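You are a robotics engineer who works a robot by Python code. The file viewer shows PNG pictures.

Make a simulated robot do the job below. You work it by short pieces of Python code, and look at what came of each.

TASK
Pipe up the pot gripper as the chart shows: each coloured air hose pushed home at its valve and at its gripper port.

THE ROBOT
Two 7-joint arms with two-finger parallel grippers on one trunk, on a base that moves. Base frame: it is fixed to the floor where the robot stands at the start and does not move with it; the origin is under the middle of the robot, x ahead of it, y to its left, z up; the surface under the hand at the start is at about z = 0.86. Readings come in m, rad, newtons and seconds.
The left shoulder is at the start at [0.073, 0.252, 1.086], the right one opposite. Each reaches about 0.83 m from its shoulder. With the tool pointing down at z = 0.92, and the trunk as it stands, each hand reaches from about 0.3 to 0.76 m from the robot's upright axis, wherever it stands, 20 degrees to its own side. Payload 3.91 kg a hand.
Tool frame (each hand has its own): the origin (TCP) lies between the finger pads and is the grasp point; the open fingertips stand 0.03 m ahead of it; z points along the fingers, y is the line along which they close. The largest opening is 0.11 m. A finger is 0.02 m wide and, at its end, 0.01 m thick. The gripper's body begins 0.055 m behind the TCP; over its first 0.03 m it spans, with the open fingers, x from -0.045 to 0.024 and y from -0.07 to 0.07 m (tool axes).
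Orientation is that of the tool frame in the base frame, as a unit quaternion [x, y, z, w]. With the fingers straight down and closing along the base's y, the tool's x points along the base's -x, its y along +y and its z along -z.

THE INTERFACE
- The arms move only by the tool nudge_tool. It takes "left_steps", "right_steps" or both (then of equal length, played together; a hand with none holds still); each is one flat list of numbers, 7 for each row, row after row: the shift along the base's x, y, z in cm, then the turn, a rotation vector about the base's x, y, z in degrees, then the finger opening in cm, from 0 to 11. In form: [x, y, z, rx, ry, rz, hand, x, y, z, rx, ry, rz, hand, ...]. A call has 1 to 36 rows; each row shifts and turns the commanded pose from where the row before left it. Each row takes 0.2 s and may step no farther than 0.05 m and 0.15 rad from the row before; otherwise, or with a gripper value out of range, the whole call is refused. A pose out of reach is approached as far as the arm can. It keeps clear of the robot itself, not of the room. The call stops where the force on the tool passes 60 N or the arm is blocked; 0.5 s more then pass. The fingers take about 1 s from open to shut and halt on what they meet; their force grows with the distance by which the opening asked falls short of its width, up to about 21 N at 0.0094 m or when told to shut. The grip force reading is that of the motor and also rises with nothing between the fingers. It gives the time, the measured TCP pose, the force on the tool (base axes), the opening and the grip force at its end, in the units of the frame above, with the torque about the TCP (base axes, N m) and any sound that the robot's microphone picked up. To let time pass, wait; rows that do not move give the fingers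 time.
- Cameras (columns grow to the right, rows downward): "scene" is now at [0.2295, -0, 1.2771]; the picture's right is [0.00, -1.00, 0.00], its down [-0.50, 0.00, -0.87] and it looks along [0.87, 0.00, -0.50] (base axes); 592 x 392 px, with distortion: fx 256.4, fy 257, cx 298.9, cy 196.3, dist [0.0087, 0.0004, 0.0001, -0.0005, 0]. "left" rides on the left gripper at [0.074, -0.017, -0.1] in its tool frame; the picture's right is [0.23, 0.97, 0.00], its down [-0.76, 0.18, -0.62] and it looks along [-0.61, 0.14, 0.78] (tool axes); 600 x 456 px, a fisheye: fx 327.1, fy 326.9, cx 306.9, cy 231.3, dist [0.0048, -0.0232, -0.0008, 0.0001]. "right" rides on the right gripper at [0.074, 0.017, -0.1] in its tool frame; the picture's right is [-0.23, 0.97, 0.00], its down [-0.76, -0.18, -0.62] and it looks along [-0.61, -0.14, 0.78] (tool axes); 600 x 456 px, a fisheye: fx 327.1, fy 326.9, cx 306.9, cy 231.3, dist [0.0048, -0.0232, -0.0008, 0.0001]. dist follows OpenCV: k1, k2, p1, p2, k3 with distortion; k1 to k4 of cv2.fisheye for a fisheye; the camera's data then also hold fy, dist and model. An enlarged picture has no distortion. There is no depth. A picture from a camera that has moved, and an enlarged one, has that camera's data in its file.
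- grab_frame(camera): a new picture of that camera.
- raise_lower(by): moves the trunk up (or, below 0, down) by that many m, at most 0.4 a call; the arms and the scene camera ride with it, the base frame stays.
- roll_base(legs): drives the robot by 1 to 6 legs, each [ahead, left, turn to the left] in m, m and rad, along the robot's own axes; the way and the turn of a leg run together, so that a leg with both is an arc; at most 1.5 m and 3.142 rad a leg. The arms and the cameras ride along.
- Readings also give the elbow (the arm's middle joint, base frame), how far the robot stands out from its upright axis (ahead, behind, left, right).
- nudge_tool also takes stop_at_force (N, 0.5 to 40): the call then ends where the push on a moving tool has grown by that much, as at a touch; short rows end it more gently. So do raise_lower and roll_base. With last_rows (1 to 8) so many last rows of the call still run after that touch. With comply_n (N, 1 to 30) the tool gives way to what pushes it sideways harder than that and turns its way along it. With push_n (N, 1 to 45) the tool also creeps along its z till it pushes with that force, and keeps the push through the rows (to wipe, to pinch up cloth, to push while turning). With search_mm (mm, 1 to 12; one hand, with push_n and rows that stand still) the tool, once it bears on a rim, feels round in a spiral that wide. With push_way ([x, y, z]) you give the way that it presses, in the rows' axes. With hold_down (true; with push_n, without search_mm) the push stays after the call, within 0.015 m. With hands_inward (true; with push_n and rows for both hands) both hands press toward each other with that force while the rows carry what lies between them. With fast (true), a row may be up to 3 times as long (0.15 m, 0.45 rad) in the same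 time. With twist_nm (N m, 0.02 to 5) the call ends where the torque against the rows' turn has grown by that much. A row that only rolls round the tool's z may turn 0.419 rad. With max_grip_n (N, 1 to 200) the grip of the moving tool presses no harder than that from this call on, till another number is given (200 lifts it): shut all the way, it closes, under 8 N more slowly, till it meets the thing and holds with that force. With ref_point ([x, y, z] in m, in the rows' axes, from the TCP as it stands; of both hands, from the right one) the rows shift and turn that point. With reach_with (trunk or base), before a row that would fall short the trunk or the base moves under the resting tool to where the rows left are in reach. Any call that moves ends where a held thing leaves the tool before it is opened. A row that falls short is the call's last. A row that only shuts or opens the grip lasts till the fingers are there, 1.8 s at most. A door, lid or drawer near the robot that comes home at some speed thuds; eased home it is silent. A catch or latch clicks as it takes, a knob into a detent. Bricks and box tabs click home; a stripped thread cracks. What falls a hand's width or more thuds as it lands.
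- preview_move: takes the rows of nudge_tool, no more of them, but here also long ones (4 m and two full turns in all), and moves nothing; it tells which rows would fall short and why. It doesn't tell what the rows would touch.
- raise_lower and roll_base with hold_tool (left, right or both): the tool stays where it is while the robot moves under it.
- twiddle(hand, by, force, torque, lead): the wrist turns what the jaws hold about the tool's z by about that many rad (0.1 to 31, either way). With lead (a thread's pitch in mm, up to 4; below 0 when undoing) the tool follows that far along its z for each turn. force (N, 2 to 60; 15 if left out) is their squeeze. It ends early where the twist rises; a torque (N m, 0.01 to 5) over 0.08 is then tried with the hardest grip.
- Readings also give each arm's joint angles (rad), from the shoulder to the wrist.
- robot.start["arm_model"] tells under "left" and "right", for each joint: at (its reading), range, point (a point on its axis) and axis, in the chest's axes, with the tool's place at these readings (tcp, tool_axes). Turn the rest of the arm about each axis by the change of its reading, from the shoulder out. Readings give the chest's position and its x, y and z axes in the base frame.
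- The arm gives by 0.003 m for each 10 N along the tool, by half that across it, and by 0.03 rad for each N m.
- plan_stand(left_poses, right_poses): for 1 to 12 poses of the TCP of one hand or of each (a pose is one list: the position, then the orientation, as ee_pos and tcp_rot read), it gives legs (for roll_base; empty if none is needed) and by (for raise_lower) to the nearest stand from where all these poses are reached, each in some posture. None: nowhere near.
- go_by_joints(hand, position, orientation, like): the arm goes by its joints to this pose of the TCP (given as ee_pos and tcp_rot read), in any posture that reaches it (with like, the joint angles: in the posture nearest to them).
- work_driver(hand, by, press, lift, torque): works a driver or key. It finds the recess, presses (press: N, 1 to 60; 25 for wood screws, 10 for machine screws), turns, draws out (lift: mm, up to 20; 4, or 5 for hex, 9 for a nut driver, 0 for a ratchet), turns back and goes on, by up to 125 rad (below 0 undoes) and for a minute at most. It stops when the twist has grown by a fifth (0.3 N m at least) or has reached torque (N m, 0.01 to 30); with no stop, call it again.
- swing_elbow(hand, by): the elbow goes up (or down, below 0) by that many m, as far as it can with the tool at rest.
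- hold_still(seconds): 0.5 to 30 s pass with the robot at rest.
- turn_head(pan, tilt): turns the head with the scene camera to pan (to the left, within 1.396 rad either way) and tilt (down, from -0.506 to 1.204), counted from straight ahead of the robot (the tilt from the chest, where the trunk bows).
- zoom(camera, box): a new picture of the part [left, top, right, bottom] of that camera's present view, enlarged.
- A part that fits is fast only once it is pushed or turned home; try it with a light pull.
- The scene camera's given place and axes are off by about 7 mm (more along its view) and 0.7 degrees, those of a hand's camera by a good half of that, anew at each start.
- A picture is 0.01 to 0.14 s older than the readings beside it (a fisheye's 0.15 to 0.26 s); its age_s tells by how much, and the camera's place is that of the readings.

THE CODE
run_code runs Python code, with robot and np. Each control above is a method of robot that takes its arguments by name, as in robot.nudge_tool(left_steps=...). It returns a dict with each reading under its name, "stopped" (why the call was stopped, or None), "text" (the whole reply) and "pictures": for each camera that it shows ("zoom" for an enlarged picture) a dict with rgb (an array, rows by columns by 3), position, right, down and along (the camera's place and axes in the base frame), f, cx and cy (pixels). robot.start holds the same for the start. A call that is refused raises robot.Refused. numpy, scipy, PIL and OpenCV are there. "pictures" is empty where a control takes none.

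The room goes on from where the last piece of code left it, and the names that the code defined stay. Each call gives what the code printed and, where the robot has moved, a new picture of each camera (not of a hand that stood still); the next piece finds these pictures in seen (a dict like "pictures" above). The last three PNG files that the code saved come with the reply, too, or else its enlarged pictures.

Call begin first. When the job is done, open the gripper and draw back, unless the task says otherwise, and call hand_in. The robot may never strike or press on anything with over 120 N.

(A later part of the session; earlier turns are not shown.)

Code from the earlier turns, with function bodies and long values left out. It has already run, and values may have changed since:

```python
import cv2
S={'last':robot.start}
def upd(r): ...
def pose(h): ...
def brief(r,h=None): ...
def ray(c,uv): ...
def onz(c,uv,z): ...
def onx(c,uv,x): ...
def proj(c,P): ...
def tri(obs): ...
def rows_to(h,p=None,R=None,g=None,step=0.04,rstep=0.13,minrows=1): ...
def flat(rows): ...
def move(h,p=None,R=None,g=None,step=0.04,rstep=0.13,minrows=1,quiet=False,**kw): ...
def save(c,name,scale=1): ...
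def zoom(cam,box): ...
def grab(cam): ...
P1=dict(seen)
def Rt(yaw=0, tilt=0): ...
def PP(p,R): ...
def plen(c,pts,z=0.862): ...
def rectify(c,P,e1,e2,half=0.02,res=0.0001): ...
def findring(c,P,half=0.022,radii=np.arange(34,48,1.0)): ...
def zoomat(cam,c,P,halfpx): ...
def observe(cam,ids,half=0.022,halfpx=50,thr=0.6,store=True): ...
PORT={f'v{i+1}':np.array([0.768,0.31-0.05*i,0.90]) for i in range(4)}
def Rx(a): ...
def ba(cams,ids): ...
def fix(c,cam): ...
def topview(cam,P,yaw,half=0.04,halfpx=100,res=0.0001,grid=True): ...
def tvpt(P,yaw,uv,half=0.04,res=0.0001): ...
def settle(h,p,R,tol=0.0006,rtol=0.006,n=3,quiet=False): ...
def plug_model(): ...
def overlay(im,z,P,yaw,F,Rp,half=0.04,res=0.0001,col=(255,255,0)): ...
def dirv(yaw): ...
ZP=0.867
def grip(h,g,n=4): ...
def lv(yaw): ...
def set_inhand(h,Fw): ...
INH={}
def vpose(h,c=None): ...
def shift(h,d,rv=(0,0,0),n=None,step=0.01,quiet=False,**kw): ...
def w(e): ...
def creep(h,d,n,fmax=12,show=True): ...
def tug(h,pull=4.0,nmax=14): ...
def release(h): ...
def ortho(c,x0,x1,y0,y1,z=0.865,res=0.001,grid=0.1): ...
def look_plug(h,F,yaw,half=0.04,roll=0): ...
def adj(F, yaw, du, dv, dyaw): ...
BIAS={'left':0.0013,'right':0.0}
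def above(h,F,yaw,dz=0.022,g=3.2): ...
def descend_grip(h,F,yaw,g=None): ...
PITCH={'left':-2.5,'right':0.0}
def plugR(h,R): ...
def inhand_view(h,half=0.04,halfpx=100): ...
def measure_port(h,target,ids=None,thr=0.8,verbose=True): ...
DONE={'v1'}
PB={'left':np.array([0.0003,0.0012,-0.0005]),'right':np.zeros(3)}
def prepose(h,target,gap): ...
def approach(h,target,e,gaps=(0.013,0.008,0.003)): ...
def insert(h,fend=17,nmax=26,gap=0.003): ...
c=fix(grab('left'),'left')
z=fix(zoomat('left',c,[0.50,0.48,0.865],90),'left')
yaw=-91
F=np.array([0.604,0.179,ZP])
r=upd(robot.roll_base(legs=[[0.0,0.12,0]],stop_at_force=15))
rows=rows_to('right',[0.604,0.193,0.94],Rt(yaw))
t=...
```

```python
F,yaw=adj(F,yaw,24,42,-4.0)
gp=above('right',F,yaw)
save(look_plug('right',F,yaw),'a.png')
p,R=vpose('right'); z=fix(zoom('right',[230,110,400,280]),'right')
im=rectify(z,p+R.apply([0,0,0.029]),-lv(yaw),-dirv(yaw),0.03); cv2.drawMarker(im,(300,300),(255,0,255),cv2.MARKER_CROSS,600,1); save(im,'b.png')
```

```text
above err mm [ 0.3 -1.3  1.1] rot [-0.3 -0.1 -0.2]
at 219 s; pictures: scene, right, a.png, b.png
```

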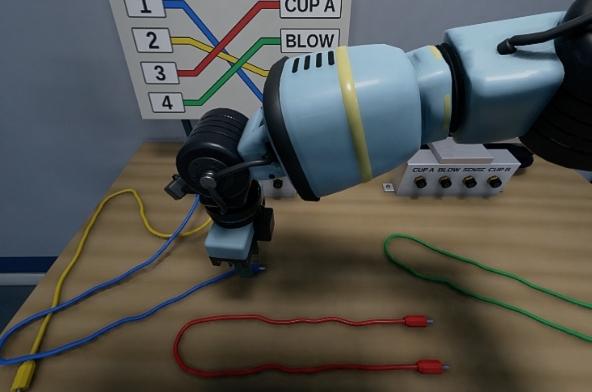

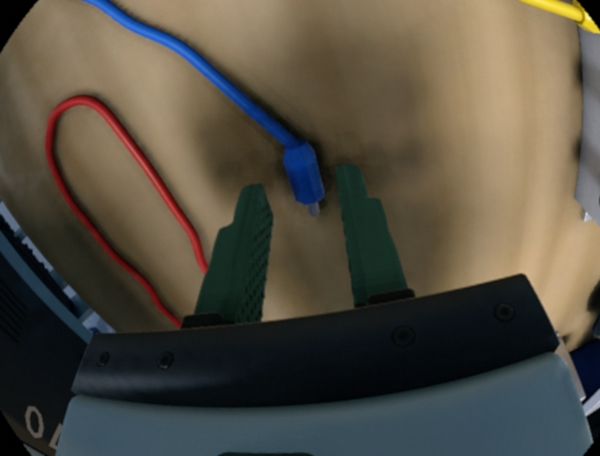

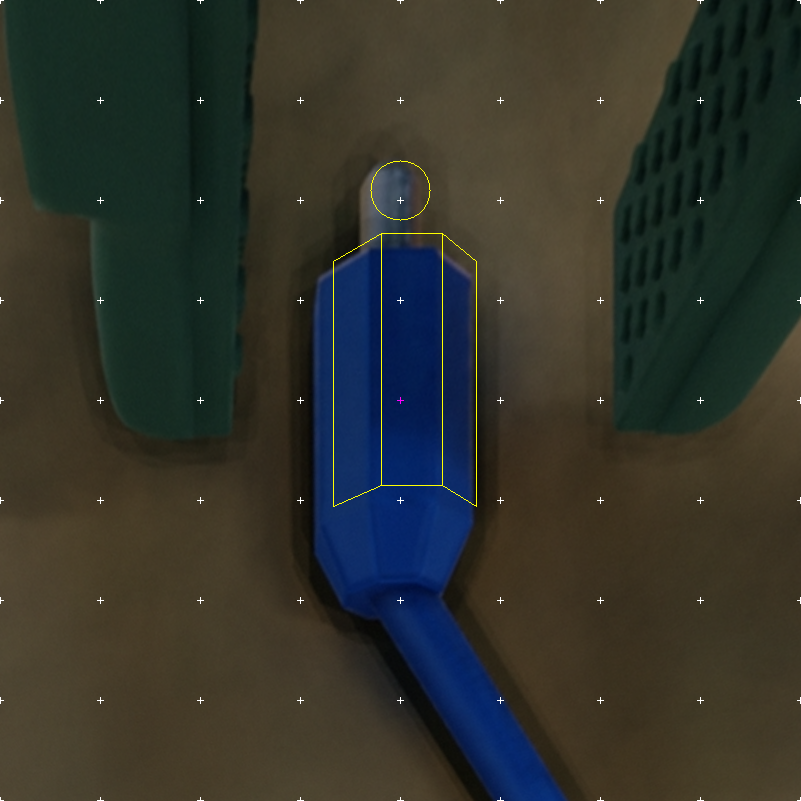

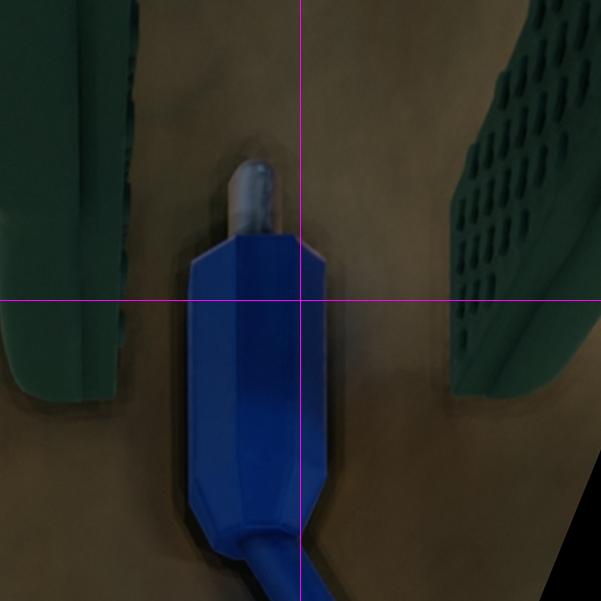

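```python
BIAS['right']=0.0016
F,yaw=adj(F,yaw,-11,14,0)
descend_grip('right',F,yaw)
shift('right',[0,0,0.03],step=0.008)
upd(robot.hold_still(seconds=0.5))
PITCH['right']=0
im,z=inhand_view('right'); save(im,'a.png')
```

```text
right pos [0.6034, 0.198, 0.8931] q [0.737, 0.676, 0.0, -0.002] F [-0.4, 0.5, -0.7] T [0.03, 0.0, -0.01] w 0.0321 g 0.0
t 220.8 stopped None {}
right pos [0.6035, 0.1981, 0.8934] q [0.74, 0.672, 0.0, -0.001] F [-1.0, 0.3, 0.2] T [-0.01, 0.02, 0.03] w 0.0179 g 0.0
t 222.1 stopped None {}
right pos [0.6035, 0.1981, 0.8934] q [0.74, 0.672, 0.0, -0.001] F [-0.2, 0.0, 0.7] T [-0.01, 0.03, -0.03] w 0.0139 g 21.2
t 223.3 stopped None {}
z reads [0.8937 0.8933 0.8923 0.8934 0.8922 0.8934]
[-0.0137      0.0016      0.02605328]
right pos [0.604, 0.1982, 0.9235] q [0.74, 0.672, -0.001, -0.001] F [0.4, 0.1, 0.3] T [-0.02, -0.01, -0.01] w 0.0139 g 20.9
t 224.6 stopped None {}
at 225 s; pictures: scene, right, a.png
```

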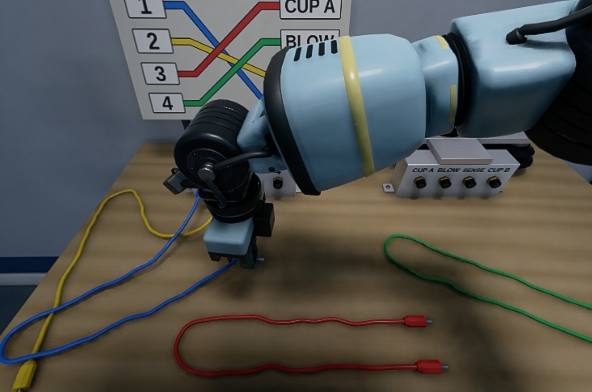

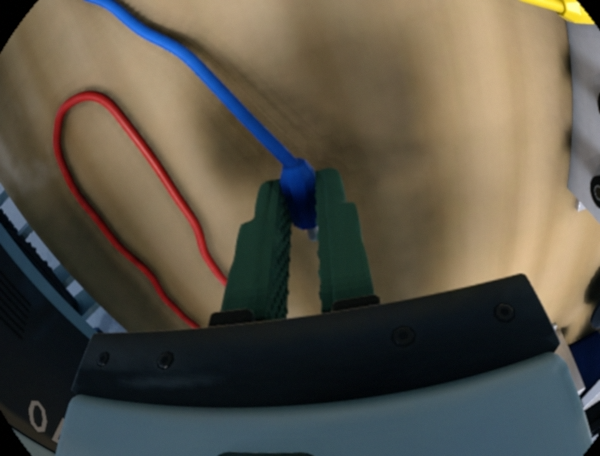

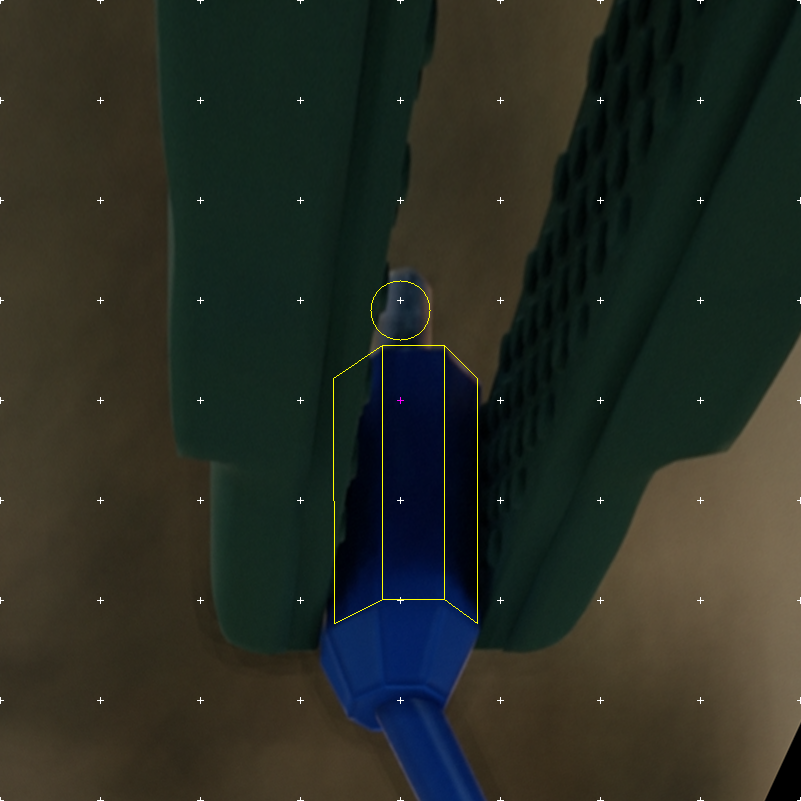

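```python
INH['right']=np.array([-0.0136,0.0015,0.0256])
move('right',[0.655,0.09,0.96],Rt(-85),step=0.012,stop_at_force=6)
move('right',[0.66,-0.10,0.96],Rt(-70),step=0.012,stop_at_force=6)
save(ortho(grab('scene'),0.40,0.90,-0.45,0.60,res=0.001,grid=0.1),'b.png')
```

```text
right pos [0.6536, 0.0874, 0.9596] q [0.673, 0.739, -0.001, 0.0] F [0.5, 0.4, -0.2] T [-0.03, 0.03, 0.0] w 0.0139 g 21.0
t 230.5 stopped None {}
right pos [0.6599, -0.0982, 0.9587] q [0.575, 0.818, 0.003, -0.002] F [-0.6, 1.0, 0.0] T [-0.04, -0.02, 0.01] w 0.0139 g 21.3
t 238.6 stopped None {}
at 239 s; pictures: scene, right, b.png
```

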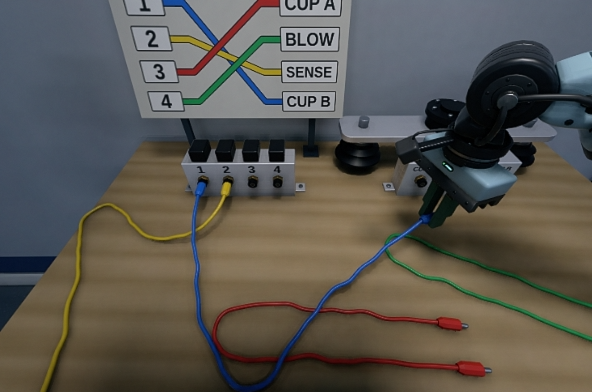

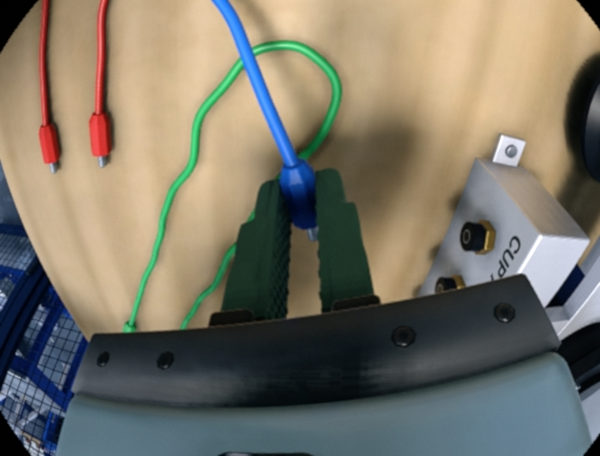

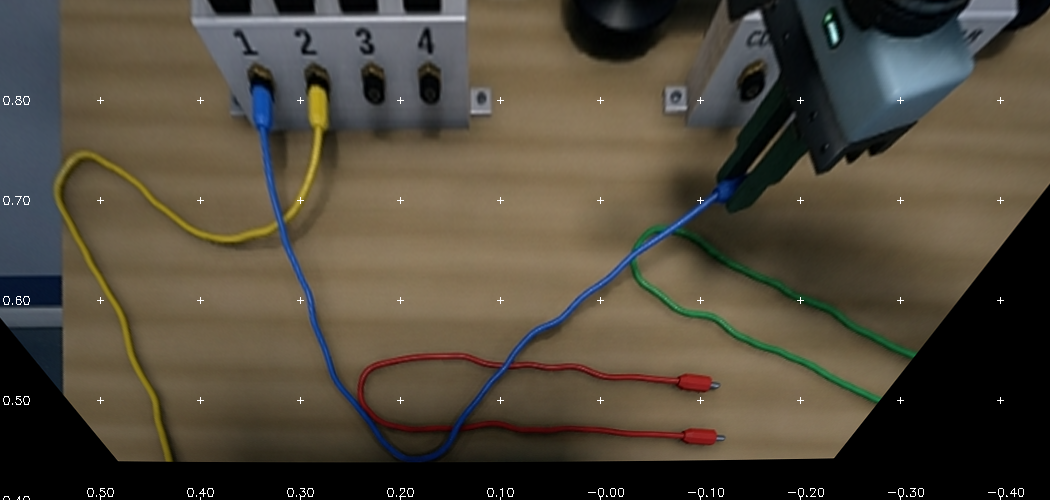

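```python
upd(robot.turn_head(pan=0.35,tilt=1.05))
c=grab('scene'); save(ortho(c,0.30,0.85,-0.2,0.60,res=0.001,grid=0.1),'b.png')
z=zoomat('scene',c,[0.5,0.18,0.865],75); save(z,'a.png',1.4)
```

```text
at 240 s; pictures: scene, b.png, a.png
```

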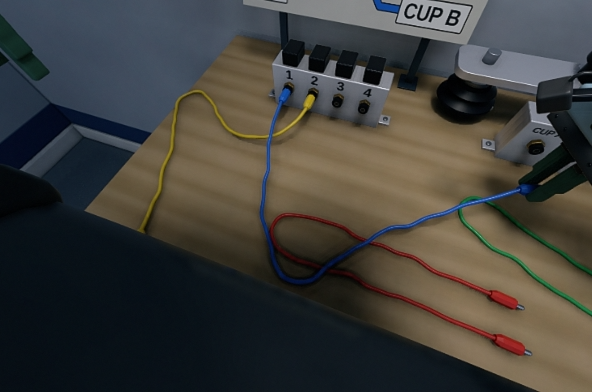

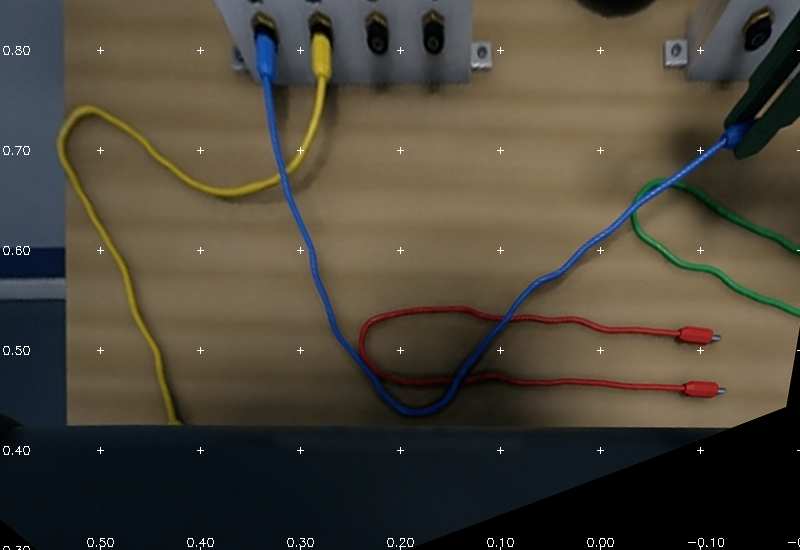

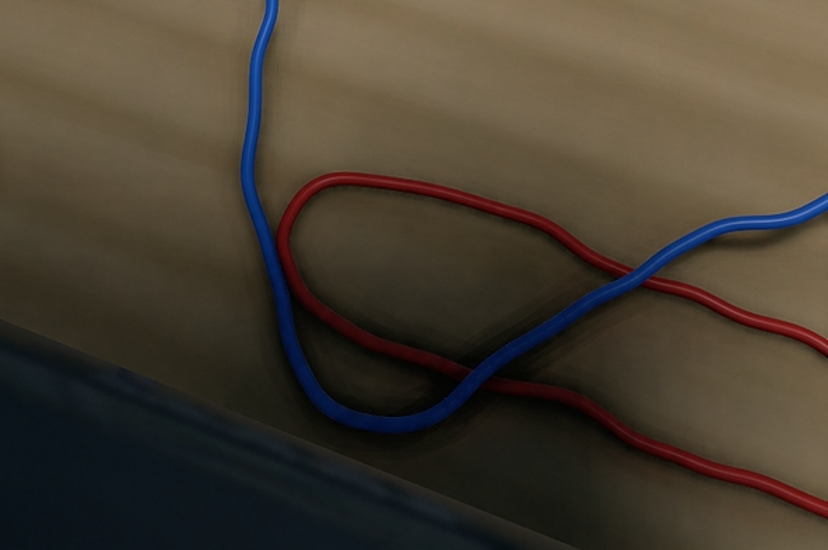

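```python
upd(robot.turn_head(pan=-0.15,tilt=0.75))
rows=rows_to('right',[0.62,-0.12,1.14],Rt(-65)); print(robot.preview_move(right_steps=flat(rows+[[0.5,-2,0,0,0,2,0]]*5))['text'])
move('right',[0.62,-0.12,1.14],Rt(-65),step=0.015,stop_at_force=6)
move('right',[0.65,-0.21,1.13],Rt(-55),step=0.012,stop_at_force=5)
```

```text
every row is in reach
right pos [0.6207, -0.1199, 1.1412] q [0.539, 0.843, -0.002, 0.003] F [-0.3, -1.2, -0.3] T [0.02, 0.0, 0.01] w 0.0139 g 21.0
t 249.0 stopped None {}
right pos [0.6482, -0.2098, 1.1283] q [0.459, 0.888, 0.002, -0.002] F [-0.1, 0.1, -0.4] T [0.0, -0.01, -0.02] w 0.0139 g 20.7
t 253.2 stopped None {}
at 253 s; pictures: scene, right
```

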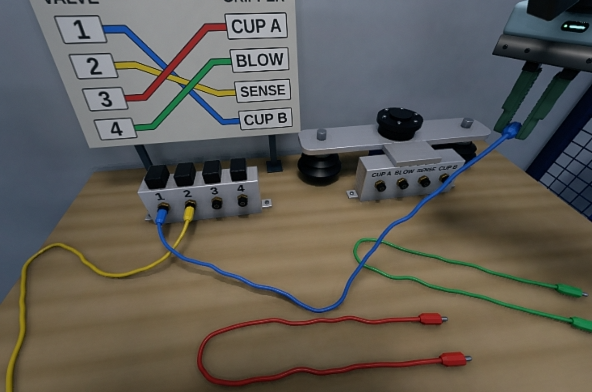

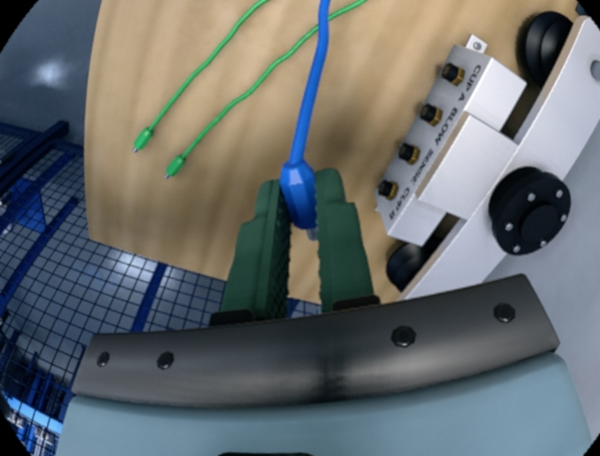

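```python
move('right',[0.69,-0.27,1.02],Rt(-25),step=0.012,rstep=0.08,stop_at_force=6)
p,R=prepose('right','g4',0.024)
move('right',p,R,step=0.012,rstep=0.08,stop_at_force=6)
upd(robot.hold_still(seconds=0.8))
e,rv,im=measure_port('right','g4'); save(im,'b.png')
im,z=inhand_view('right'); save(im,'a.png')
```

```text
right pos [0.6903, -0.2708, 1.021] q [0.215, 0.977, -0.001, 0.001] F [-0.3, 0.5, -0.3] T [0.02, -0.01, -0.03] w 0.0139 g 21.0
t 259.0 stopped None {}
right pos [0.7193, -0.2779, 0.9364] q [-0.008, 1.0, 0.001, 0.0] F [-0.6, -0.2, -0.8] T [-0.02, 0.01, -0.03] w 0.0139 g 20.6
t 262.9 stopped None {}
g1 [ 0.  -1.5 -1.6] 0.95 38 | g2 [ 0. -1. -1.] 0.95 38 | g3 [ 0.  -0.5 -0.4] 0.95 38 | g4 [0.  1.7 5.5] 0.16 38 | 
port corr mm [ 1.3 -0.2 -1.3] [-0.5  -0.01  0.06]  tip->port (along,left,up) mm [25.1  0.2 -0.3] rot err [-0.09 -0.03  0.15] vpose [ 0.7195 -0.2788  0.9356]
at 264 s; pictures: scene, right, b.png, a.png
```

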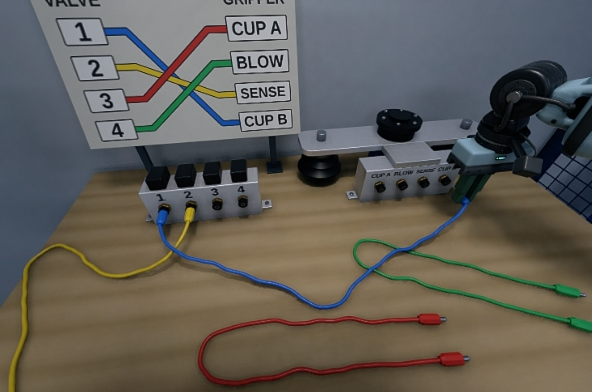

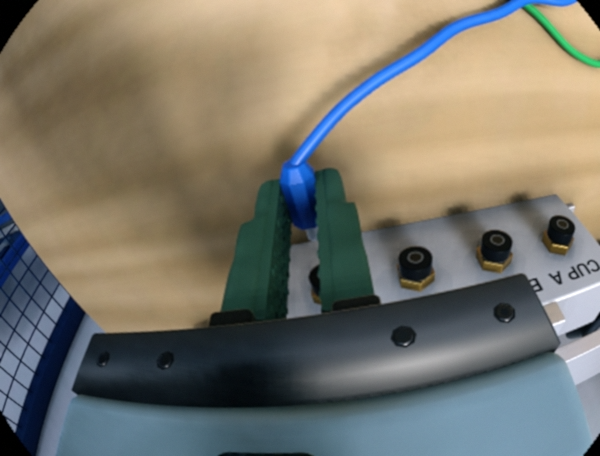

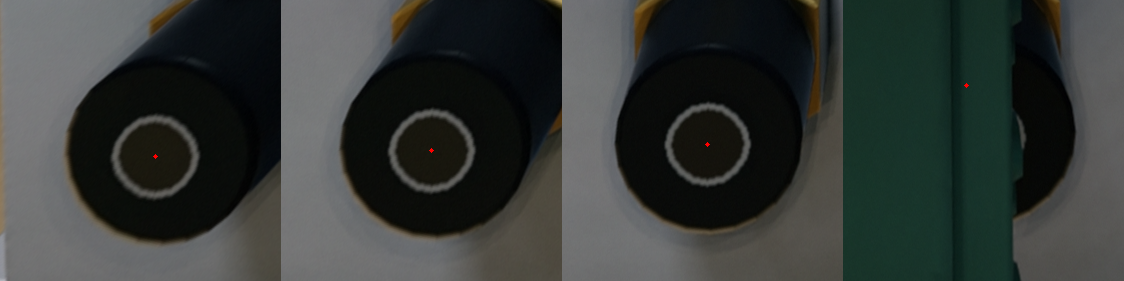

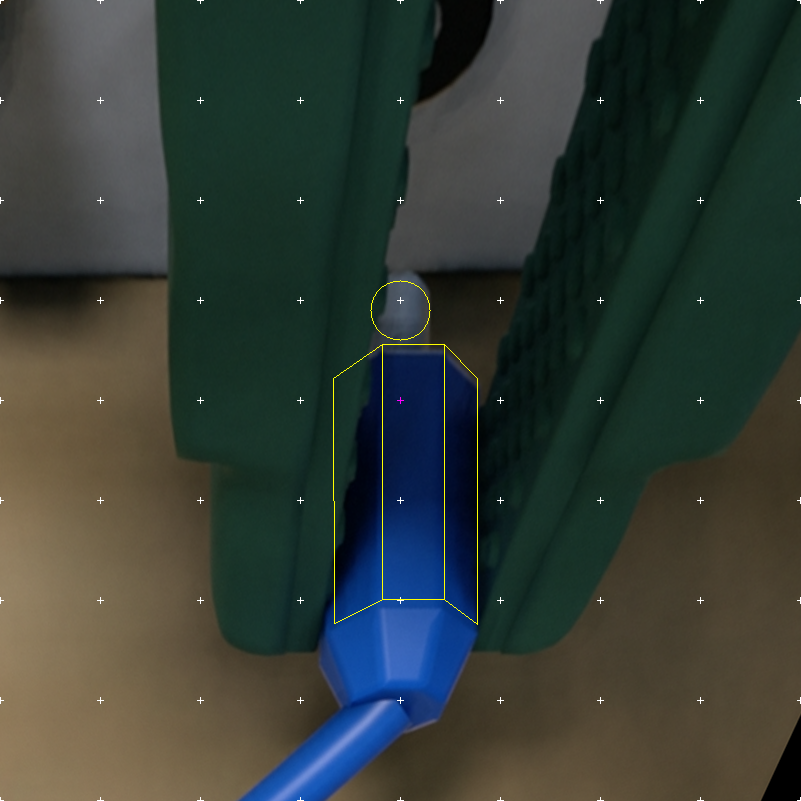

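```python
INH['right']=np.array([-0.0130,0.0015,0.0256]); PB['right']=np.array([0.0005,0,-0.0005])
approach('right','g4',e+[0.0006,0,0])
im,z=inhand_view('right',half=0.03,halfpx=70); save(im,'a.png')
c=grab('scene'); z=zoomat('scene',c,PORT['g4'],45); save(z,'b.png',1.2)
```

```text
g1 [ 0.   0.6 -2.5] 0.94 39 | g2 [ 0.   0.4 -1.7] 0.94 38 | g3 [ 0.   0.3 -0.9] 0.94 38 | g4 [ 0.   0.3 -0.2] 0.41 38 | 
port corr mm [ 0.6  0.4 -1.1] [-0.42 -0.01  0.28]  tip->port (along,left,up) mm [12.1  0.2 -0.8] rot err [-0.06  0.01  0.07] vpose [ 0.7323 -0.278   0.9363]
g1 [ 0.   0.  -1.7] 0.94 38 | g2 [ 0.   0.3 -1.1] 0.95 38 | g3 [ 0.   0.6 -0.4] 0.95 38 | g4 [0.  1.  0.3] 0.44 38 | 
port corr mm [ 1.1  0.8 -1.1] [-0.48 -0.01  0.2 ]  tip->port (along,left,up) mm [ 7.2 -0.1 -0.4] rot err [-0.1  -0.04  0.14] vpose [ 0.7378 -0.2772  0.9359]
g1 [ 0.   0.9 -1.4] 0.93 39 | g2 [ 0.   0.7 -0.6] 0.94 38 | g3 [0.  0.7 0.1] 0.94 38 | g4 [ 0.   2.4 -5.5] 0.26 38 | 
port corr mm [ 0.8  0.9 -0.4] [-0.33 -0.01  0.29]  tip->port (along,left,up) mm [ 2.6 -0.1 -0.7] rot err [-0.21 -0.04  0.  ] vpose [ 0.742  -0.2771  0.937 ]
final est [ 2.8 -0.1 -0.4] F [0.3, -0.2, -0.8]
at 269 s; pictures: scene, right, a.png, b.png
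```

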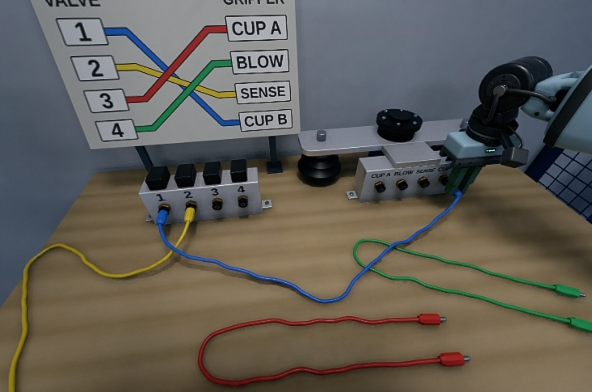

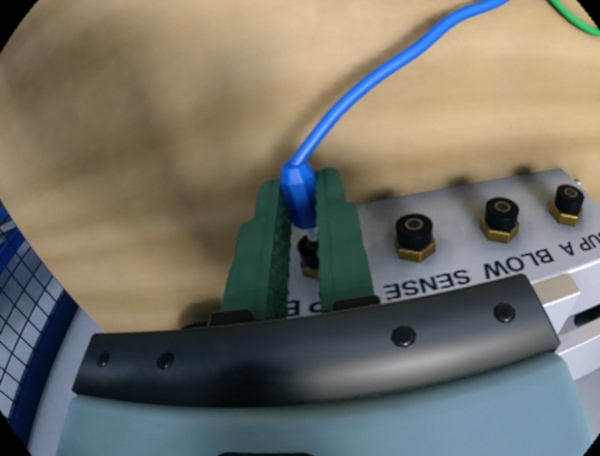

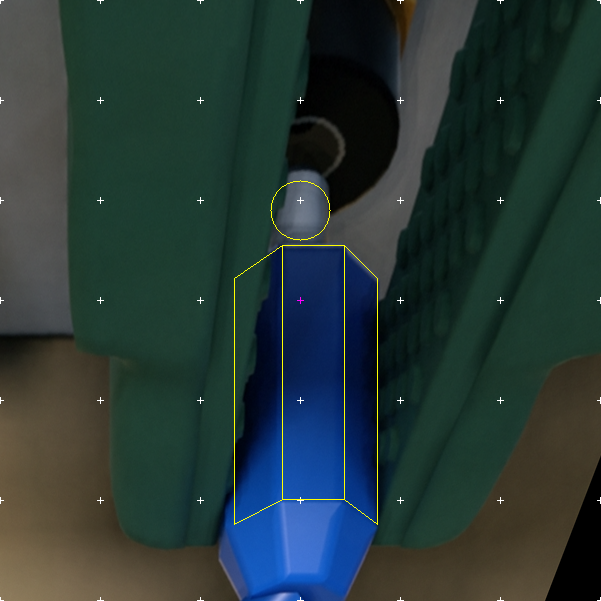

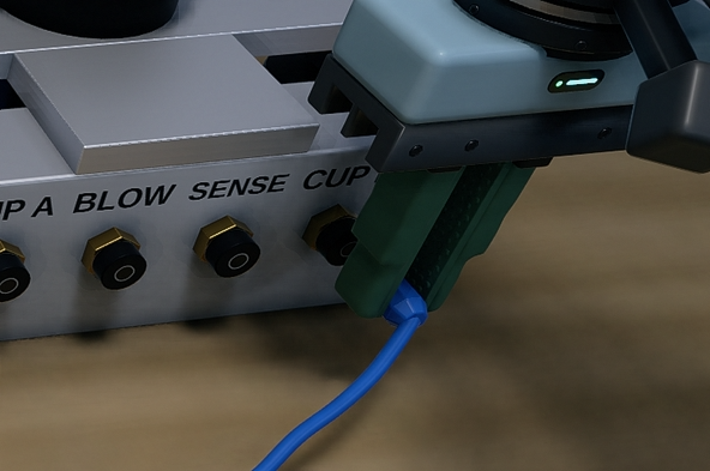

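```python
ok=insert('right'); print(ok)
e,rv,im=measure_port('right','g4')
im,z=inhand_view('right',half=0.03,halfpx=70); save(im,'a.png')
```

```text
0 1.5 vp [ 744.1 -277.6  936.2] F [-0.3  1.6 -0.7] T [-0.01, 0.02, 0.0] 0.0139 []
1 3.0 vp [ 746.4 -275.9  935.5] F [ 0.1  1.5 -0.7] T [0.02, -0.05, -0.03] 0.0139 []
2 4.5 vp [ 746.9 -276.9  934.9] F [0.6 0.6 0.3] T [-0.02, 0.01, -0.01] 0.0139 []
3 6.0 vp [ 748.2 -278.2  935.8] F [-2.7 -1.1  0.2] T [-0.01, 0.06, -0.03] 0.0139 []
4 7.5 vp [ 749.3 -277.8  935.9] F [-3.7 -1.6 -0.1] T [-0.05, 0.1, -0.07] 0.0139 []
5 9.0 vp [ 751.  -276.3  935.3] F [-2.6  0.2  0.7] T [0.0, 0.12, 0.01] 0.0139 []
6 10.5 vp [ 750.3 -276.7  935.7] F [-3.7 -0.5 -0.1] T [0.02, 0.11, -0.03] 0.0139 []
7 12.0 vp [ 751.8 -277.4  936.4] F [-6.7 -1.6 -0.3] T [-0.02, 0.16, -0.07] 0.0139 []
8 13.5 vp [ 753.2 -276.8  935.8] F [-9.3 -1.6  2.6] T [-0.05, 0.15, -0.06] 0.0139 []
9 14.7 vp [ 753.5 -277.1  935.5] F [-9.2  0.2  1.3] T [0.03, 0.27, 0.01] 0.0139 []
10 15.9 vp [ 754.4 -276.6  935.3] F [-11.9   0.2   0.8] T [0.03, 0.29, -0.03] 0.0139 []
11 17.1 vp [ 756.7 -277.6  935.6] F [-9.2  0.3  0.2] T [0.0, 0.2, 0.01] 0.0139 []
12 18.3 vp [ 756.3 -277.2  935.9] F [-10.    0.8   0.4] T [0.05, 0.2, 0.03] 0.0139 ['heard: snap']
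13 19.5 vp [ 756.6 -277.2  935.9] F [-10.7   0.9   0.9] T [0.07, 0.19, 0.04] 0.0139 []
14 20.7 vp [ 758.  -278.4  935.9] F [-13.2   1.4   1.2] T [0.04, 0.25, 0.02] 0.0139 []
15 21.9 vp [ 758.4 -278.5  935.8] F [-18.5   1.1   1.4] T [0.05, 0.38, 0.06] 0.0139 []
True
g1 [ 0.  -1.  -1.5] 0.91 38 | g2 [ 0.  -0.8 -0.9] 0.93 38 | g3 [ 0.  -0.5 -0.1] 0.93 38 | g4 [ 0.  -2.5  1.7] 0.25 38 | 
port corr mm [ 1.1 -0.2 -1.3] [-0.35 -0.01  0.2 ]  tip->port (along,left,up) mm [-13.    0.5  -0. ] rot err [-0.17 -1.04 -0.02] vpose [ 0.7584 -0.2785  0.9358]
at 284 s; pictures: scene, right, a.png
```

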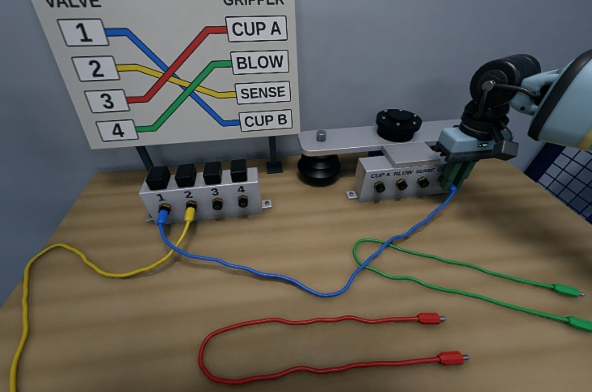

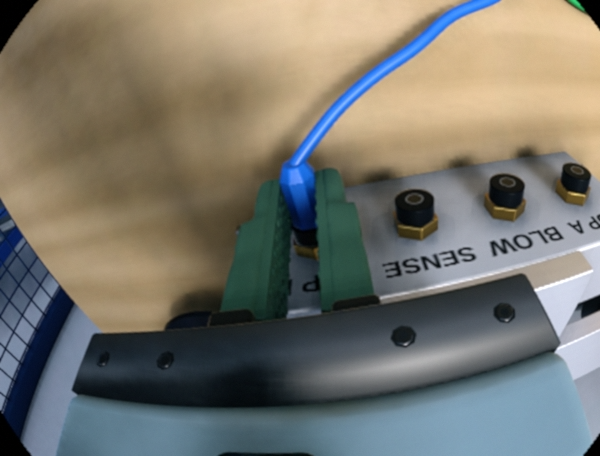

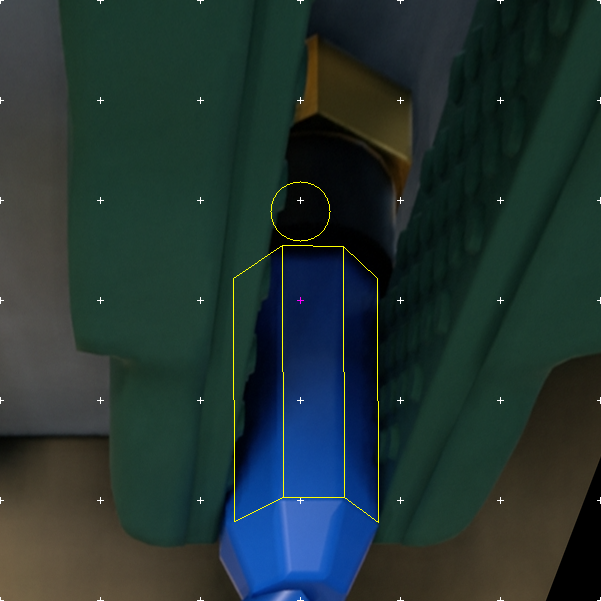

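```python
tug('right',pull=3.5)
DONE.add('g4')
release('right')
move('right',[0.60,-0.22,1.08],Rt(0),g=6)
rows=rows_to('left',[0.47,0.45,1.0],Rt(-85))
t=robot.preview_move(left_steps=flat(rows+[[-0.6,-0.3,-0.5,0,0,-7.5,3.2]]*10+[[0,0,-3,0,0,0,3.2]]*2))['text']; print(t)
print(robot.plan_stand(left_poses=[PP([0.41,0.42,0.892],Rt(-160))])['text'])
print(robot.plan_stand(left_poses=[PP([0.76,-0.226,0.935],Rt(1))])['text'])
```

```text
0 vp [ 758.6 -277.7  936. ] F [-12.6, 2.1, 0.7] []
1 vp [ 758.5 -276.9  935.5] F [-8.6, 0.1, -0.2] []
2 vp [ 759.1 -278.   936. ] F [-0.6, 0.7, -2.1] []
3 vp [ 757.2 -278.4  935.4] F [-0.5, 2.6, -3.4] []
4 vp [ 758.3 -277.4  935.8] F [2.0, 2.3, -2.1] []
5 vp [ 757.7 -277.5  935.7] F [5.6, 2.2, -1.5] []
right pos [0.7572, -0.2786, 0.9353] q [-0.008, 1.0, 0.001, 0.001] F [-0.4, 0.1, -0.8] T [0.04, 0.0, 0.03] w 0.0139 g 21.2
t 289.9 stopped None {}
right pos [0.7568, -0.2791, 0.9356] q [-0.008, 1.0, 0.001, 0.001] F [0.0, -0.1, 0.0] T [0.0, 0.05, 0.0] w 0.0276 g 0.0
t 290.9 stopped None {}
right pos [0.7491, -0.2776, 0.9852] q [-0.008, 1.0, 0.001, 0.001] F [0.6, 0.2, -0.1] T [-0.01, -0.02, -0.02] w 0.0276 g 0.1
t 292.5 stopped None {}
right pos [0.6012, -0.2208, 1.0816] q [0.001, 1.0, 0.0, 0.001] F [-0.2, 0.3, 0.7] T [0.03, 0.01, 0.01] w 0.0598 g 0.0
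t 294.0 stopped None {}
left hand would fall short: row 13, 14, 15, 16, 17, 18, 19, 20, 21, 22, 23, 24 (row 13: joint 4 at its end (1 is at the shoulder); short by 0.004 m and 0.035 rad; the last pose is in reach with the trunk moved by 0.15 m; with reach_with the robot looks for a place from which the rows are in reach)
legs: [[-0.075, -0.075, 0.0]]
by: 0.0
legs: [[0.075, -0.225, 0.0], [0.0, 0.0, -0.262]]
by: 0.0
at 294 s; pictures: scene, right
```

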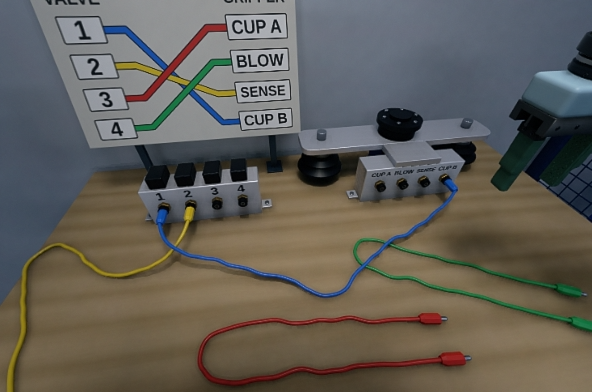

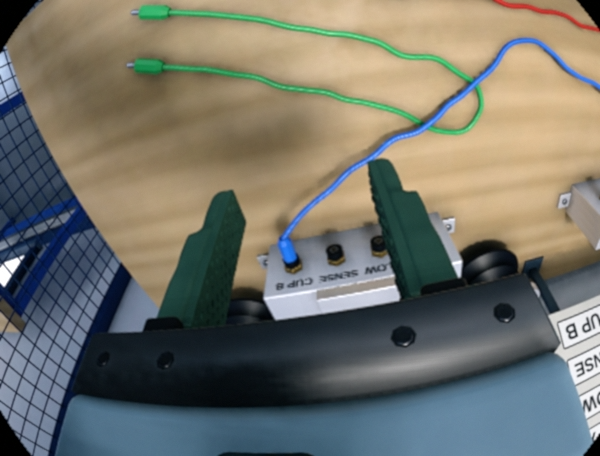

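```python
r=upd(robot.roll_base(legs=[[-0.10,-0.09,0]],stop_at_force=15)); print(r['robot x, y, heading'],r['stopped']); brief(r)
upd(robot.turn_head(pan=0.35,tilt=0.8))
rows=rows_to('left',[0.44,0.44,1.0],Rt(-85))
t=robot.preview_move(left_steps=flat(rows+[[-0.3,-0.2,-0.5,0,0,-7.5,3.2]]*10+[[0,0,-3,0,0,0,3.2]]*2))['text']; print(t)
c=grab('scene'); save(ortho(c,0.30,0.85,0.1,0.60,res=0.0007,grid=0.05),'b.png')
```

```text
[0.0781, 0.0298, 0.003] None
left pos [0.4337, 0.5026, 1.0579] q [-0.002, 1.0, 0.002, -0.002] F [-0.4, 0.4, -0.2] T [0.0, 0.01, -0.01] w 0.0595 g 0.1
right pos [0.4995, -0.3093, 1.081] q [0.001, 1.0, 0.0, 0.0] F [0.3, 0.3, 0.2] T [0.0, -0.03, 0.03] w 0.0598 g 0.1
t 297.3 stopped None {}
every row is in reach
at 299 s; pictures: scene, right, left, b.png
```

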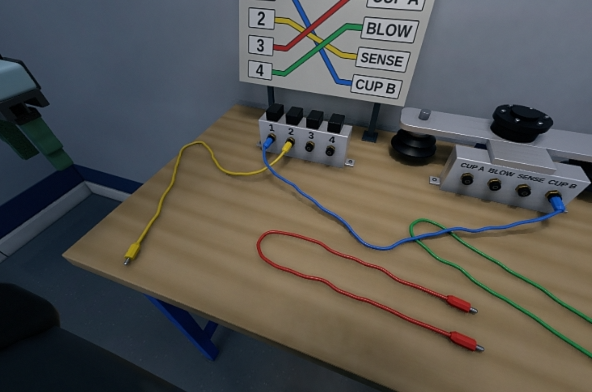

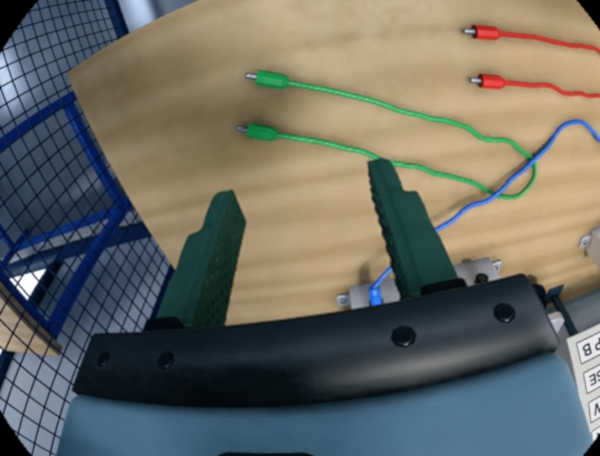

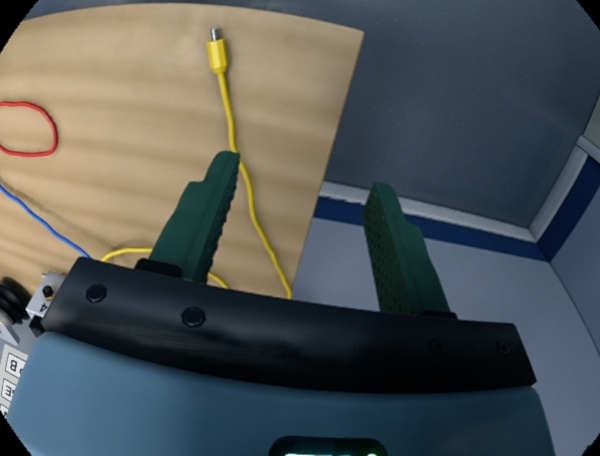

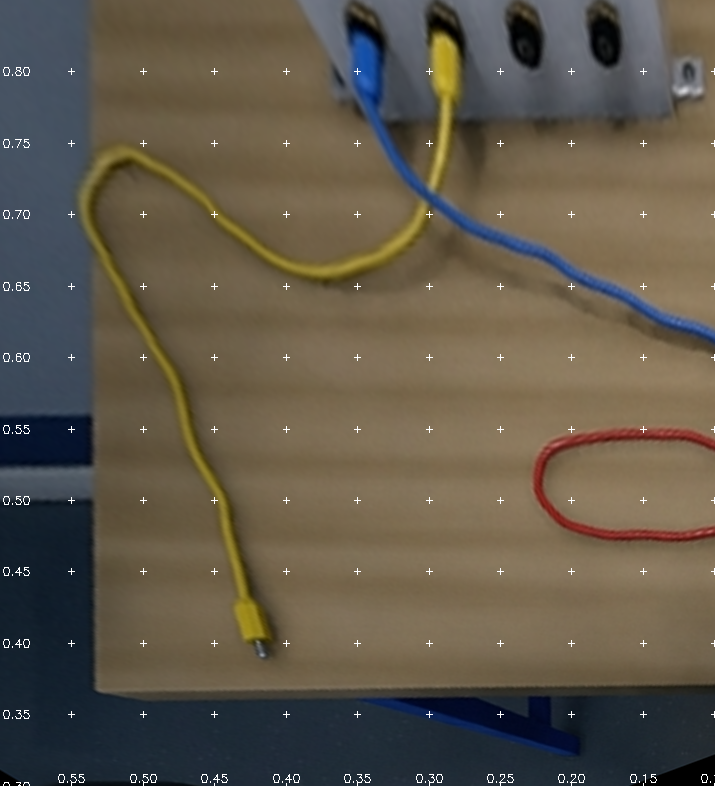

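```python
c=fix(seen['left'],'left'); A=onz(c,(216,42),ZP); B=onz(c,(221,72),ZP); print(A,B)
yaw=np.degrees(np.arctan2(*(A-B)[[1,0]])); F=A.copy(); print(yaw)
move('left',[0.44,0.44,1.0],Rt(-85),g=3.2)
gp=above('left',F,yaw,dz=0.035)
save(look_plug('left',F,yaw),'a.png')
```

```text
[0.40270753 0.41451447 0.867     ] [0.42973315 0.42330227 0.867     ]
-161.9872738804139
left pos [0.4399, 0.4402, 1.0018] q [0.676, 0.737, 0.001, -0.001] F [0.5, -0.1, -0.3] T [0.0, 0.02, 0.0] w 0.0317 g 0.0
t 301.5 stopped None {}
above err mm [ 0.  -0.7  2.4] rot [-0.1 -0.1 -0.2]
at 305 s; pictures: scene, left, a.png
```

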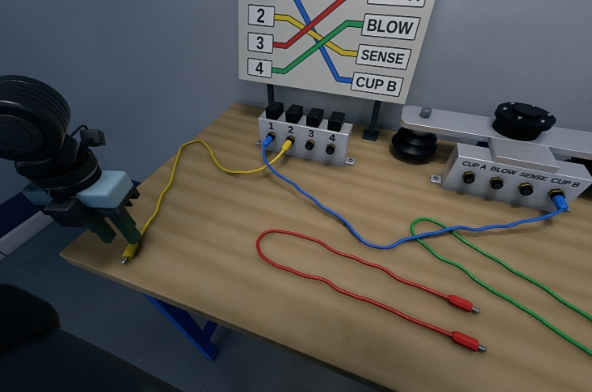

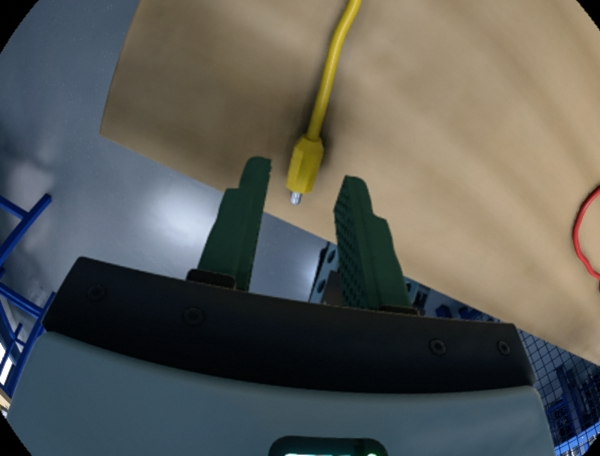

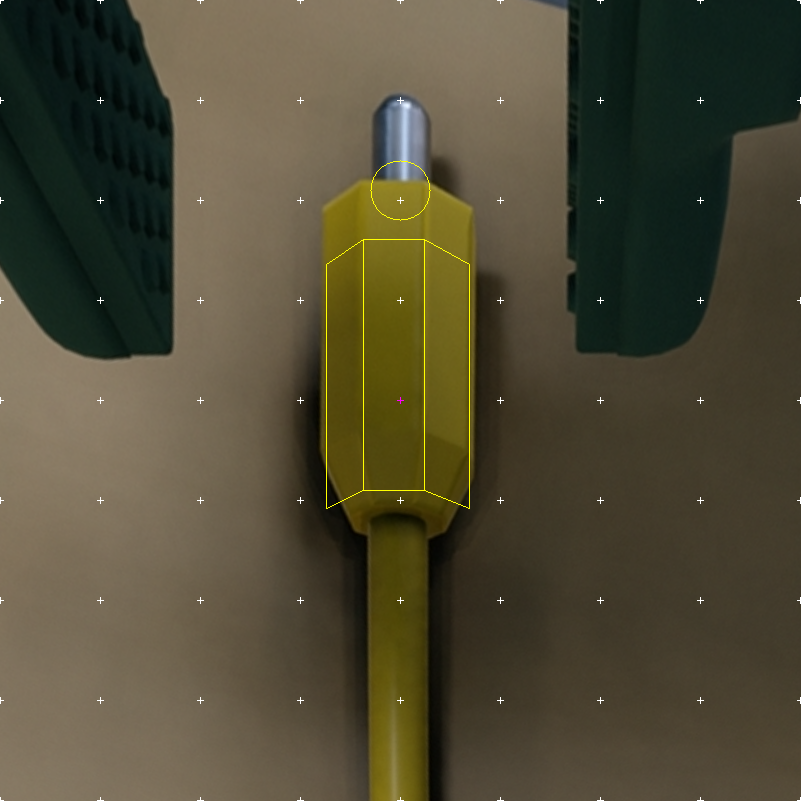

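```python
F,yaw=adj(F,yaw,1,-59,-0.5)
descend_grip('left',F,yaw)
shift('left',[0,0,0.03],step=0.008)
upd(robot.hold_still(seconds=0.5))
PITCH['left']=0
im,z=inhand_view('left'); save(im,'a.png')
```

```text
left pos [0.41, 0.419, 0.8919] q [0.988, 0.154, -0.001, -0.001] F [-0.3, -0.7, 1.4] T [0.01, 0.0, -0.03] w 0.0317 g 0.0
t 307.2 stopped None {}
left pos [0.4099, 0.4191, 0.8921] q [0.988, 0.155, -0.002, -0.001] F [0.9, 0.4, 0.3] T [0.03, 0.0, 0.01] w 0.0176 g 0.1
t 308.5 stopped None {}
left pos [0.4099, 0.4191, 0.892] q [0.988, 0.154, -0.002, -0.002] F [-0.4, 0.0, -0.4] T [-0.01, -0.02, -0.03] w 0.0139 g 21.1
t 309.7 stopped None {}
z reads [0.8932 0.892  0.8932 0.8921 0.8931 0.892 ]
[-0.0137      0.0013      0.02560691]
left pos [0.4112, 0.4191, 0.9236] q [0.988, 0.154, -0.002, -0.002] F [-0.9, 0.5, 1.1] T [0.0, 0.0, 0.0] w 0.0139 g 21.1
t 311.0 stopped None {}
at 311 s; pictures: scene, left, a.png
```

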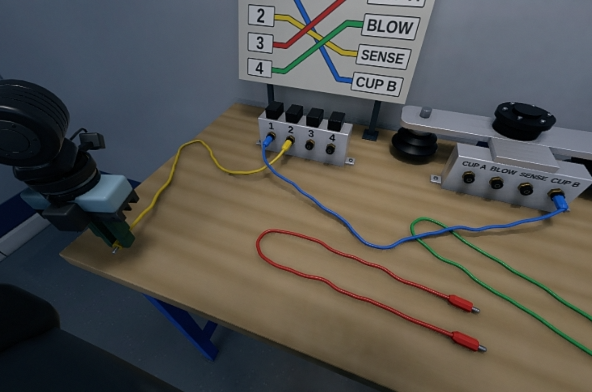

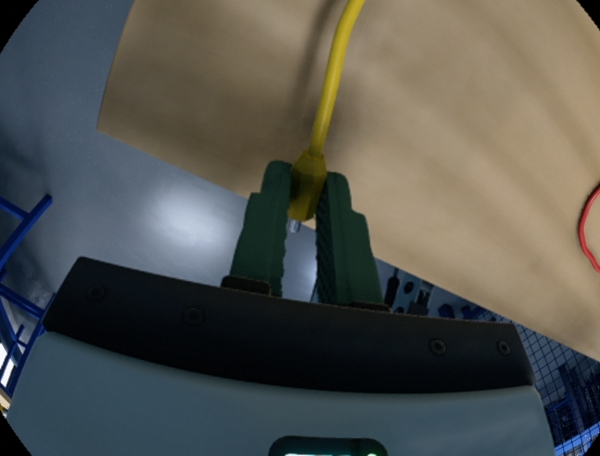

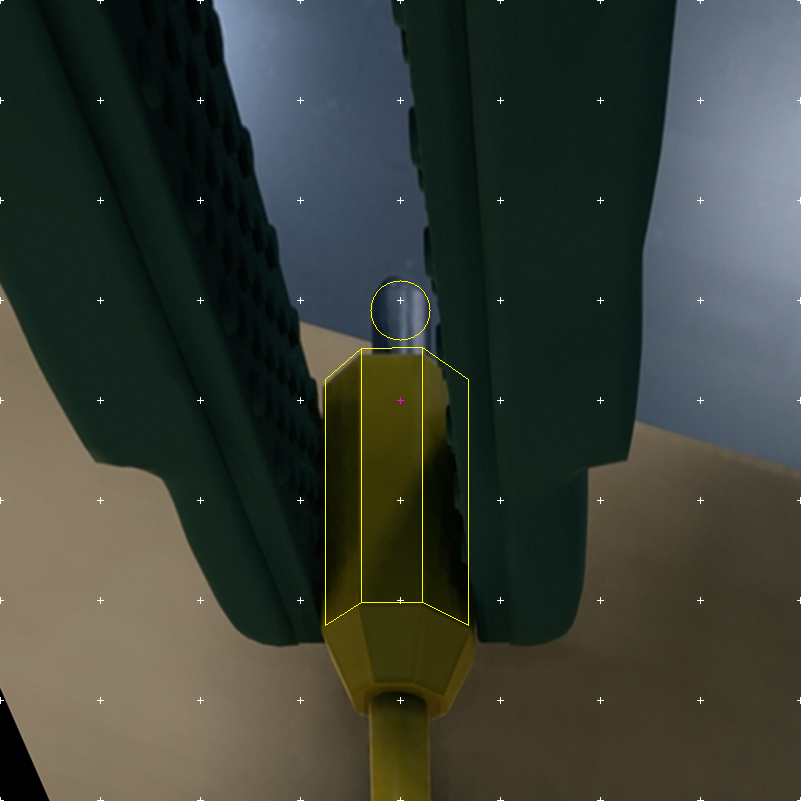

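```python
INH['left']=np.array([-0.0131,0.0013,0.0254]); PITCH['left']=-0.5
move('left',[0.46,0.36,1.02],Rt(-140),step=0.015,rstep=0.1,stop_at_force=6)
move('left',[0.54,0.22,1.08],Rt(-95),step=0.015,rstep=0.1,stop_at_force=6)
for uv in [(120,0),(145,60),(165,105)]: print('fence foot',onz(P1['right'],uv,0.0).round(2))
for uv in [(110,101),(135,205),(45,300),(40,250)]: print('frame',onz(P1['right'],uv,0.0).round(2),onz(P1['right'],uv,0.86).round(2))
print(S['last']['stands out'])
upd(robot.turn_head(pan=-1.2,tilt=0.6)); save(grab('scene'),'a.png',1.5)
upd(robot.turn_head(pan=0.0,tilt=0.7))
```

```text
left pos [0.4591, 0.3589, 1.0178] q [0.94, 0.342, 0.003, 0.001] F [-1.1, 0.6, -0.9] T [0.0, 0.01, 0.0] w 0.0139 g 20.0
t 318.1 stopped None {}
left pos [0.5399, 0.2193, 1.081] q [0.74, 0.673, -0.003, -0.001] F [0.8, -0.1, -0.6] T [-0.02, 0.03, 0.01] w 0.0139 g 20.7
t 325.3 stopped None {}
fence foot [-0.   -0.98  0.  ]
fence foot [ 0.3  -0.96  0.  ]
fence foot [ 0.53 -0.95  0.  ]
frame [ 0.41 -1.2   0.  ] [ 0.35 -0.59  0.86]
frame [ 0.96 -1.35  0.  ] [ 0.54 -0.64  0.86]
frame [ 1.56 -2.91  0.  ] [ 0.74 -1.17  0.86]
frame [ 1.07 -2.41  0.  ] [ 0.58 -1.    0.86]
[0.527, 0.304, 0.516, 0.614]
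at 329 s; pictures: scene, left, a.png
```

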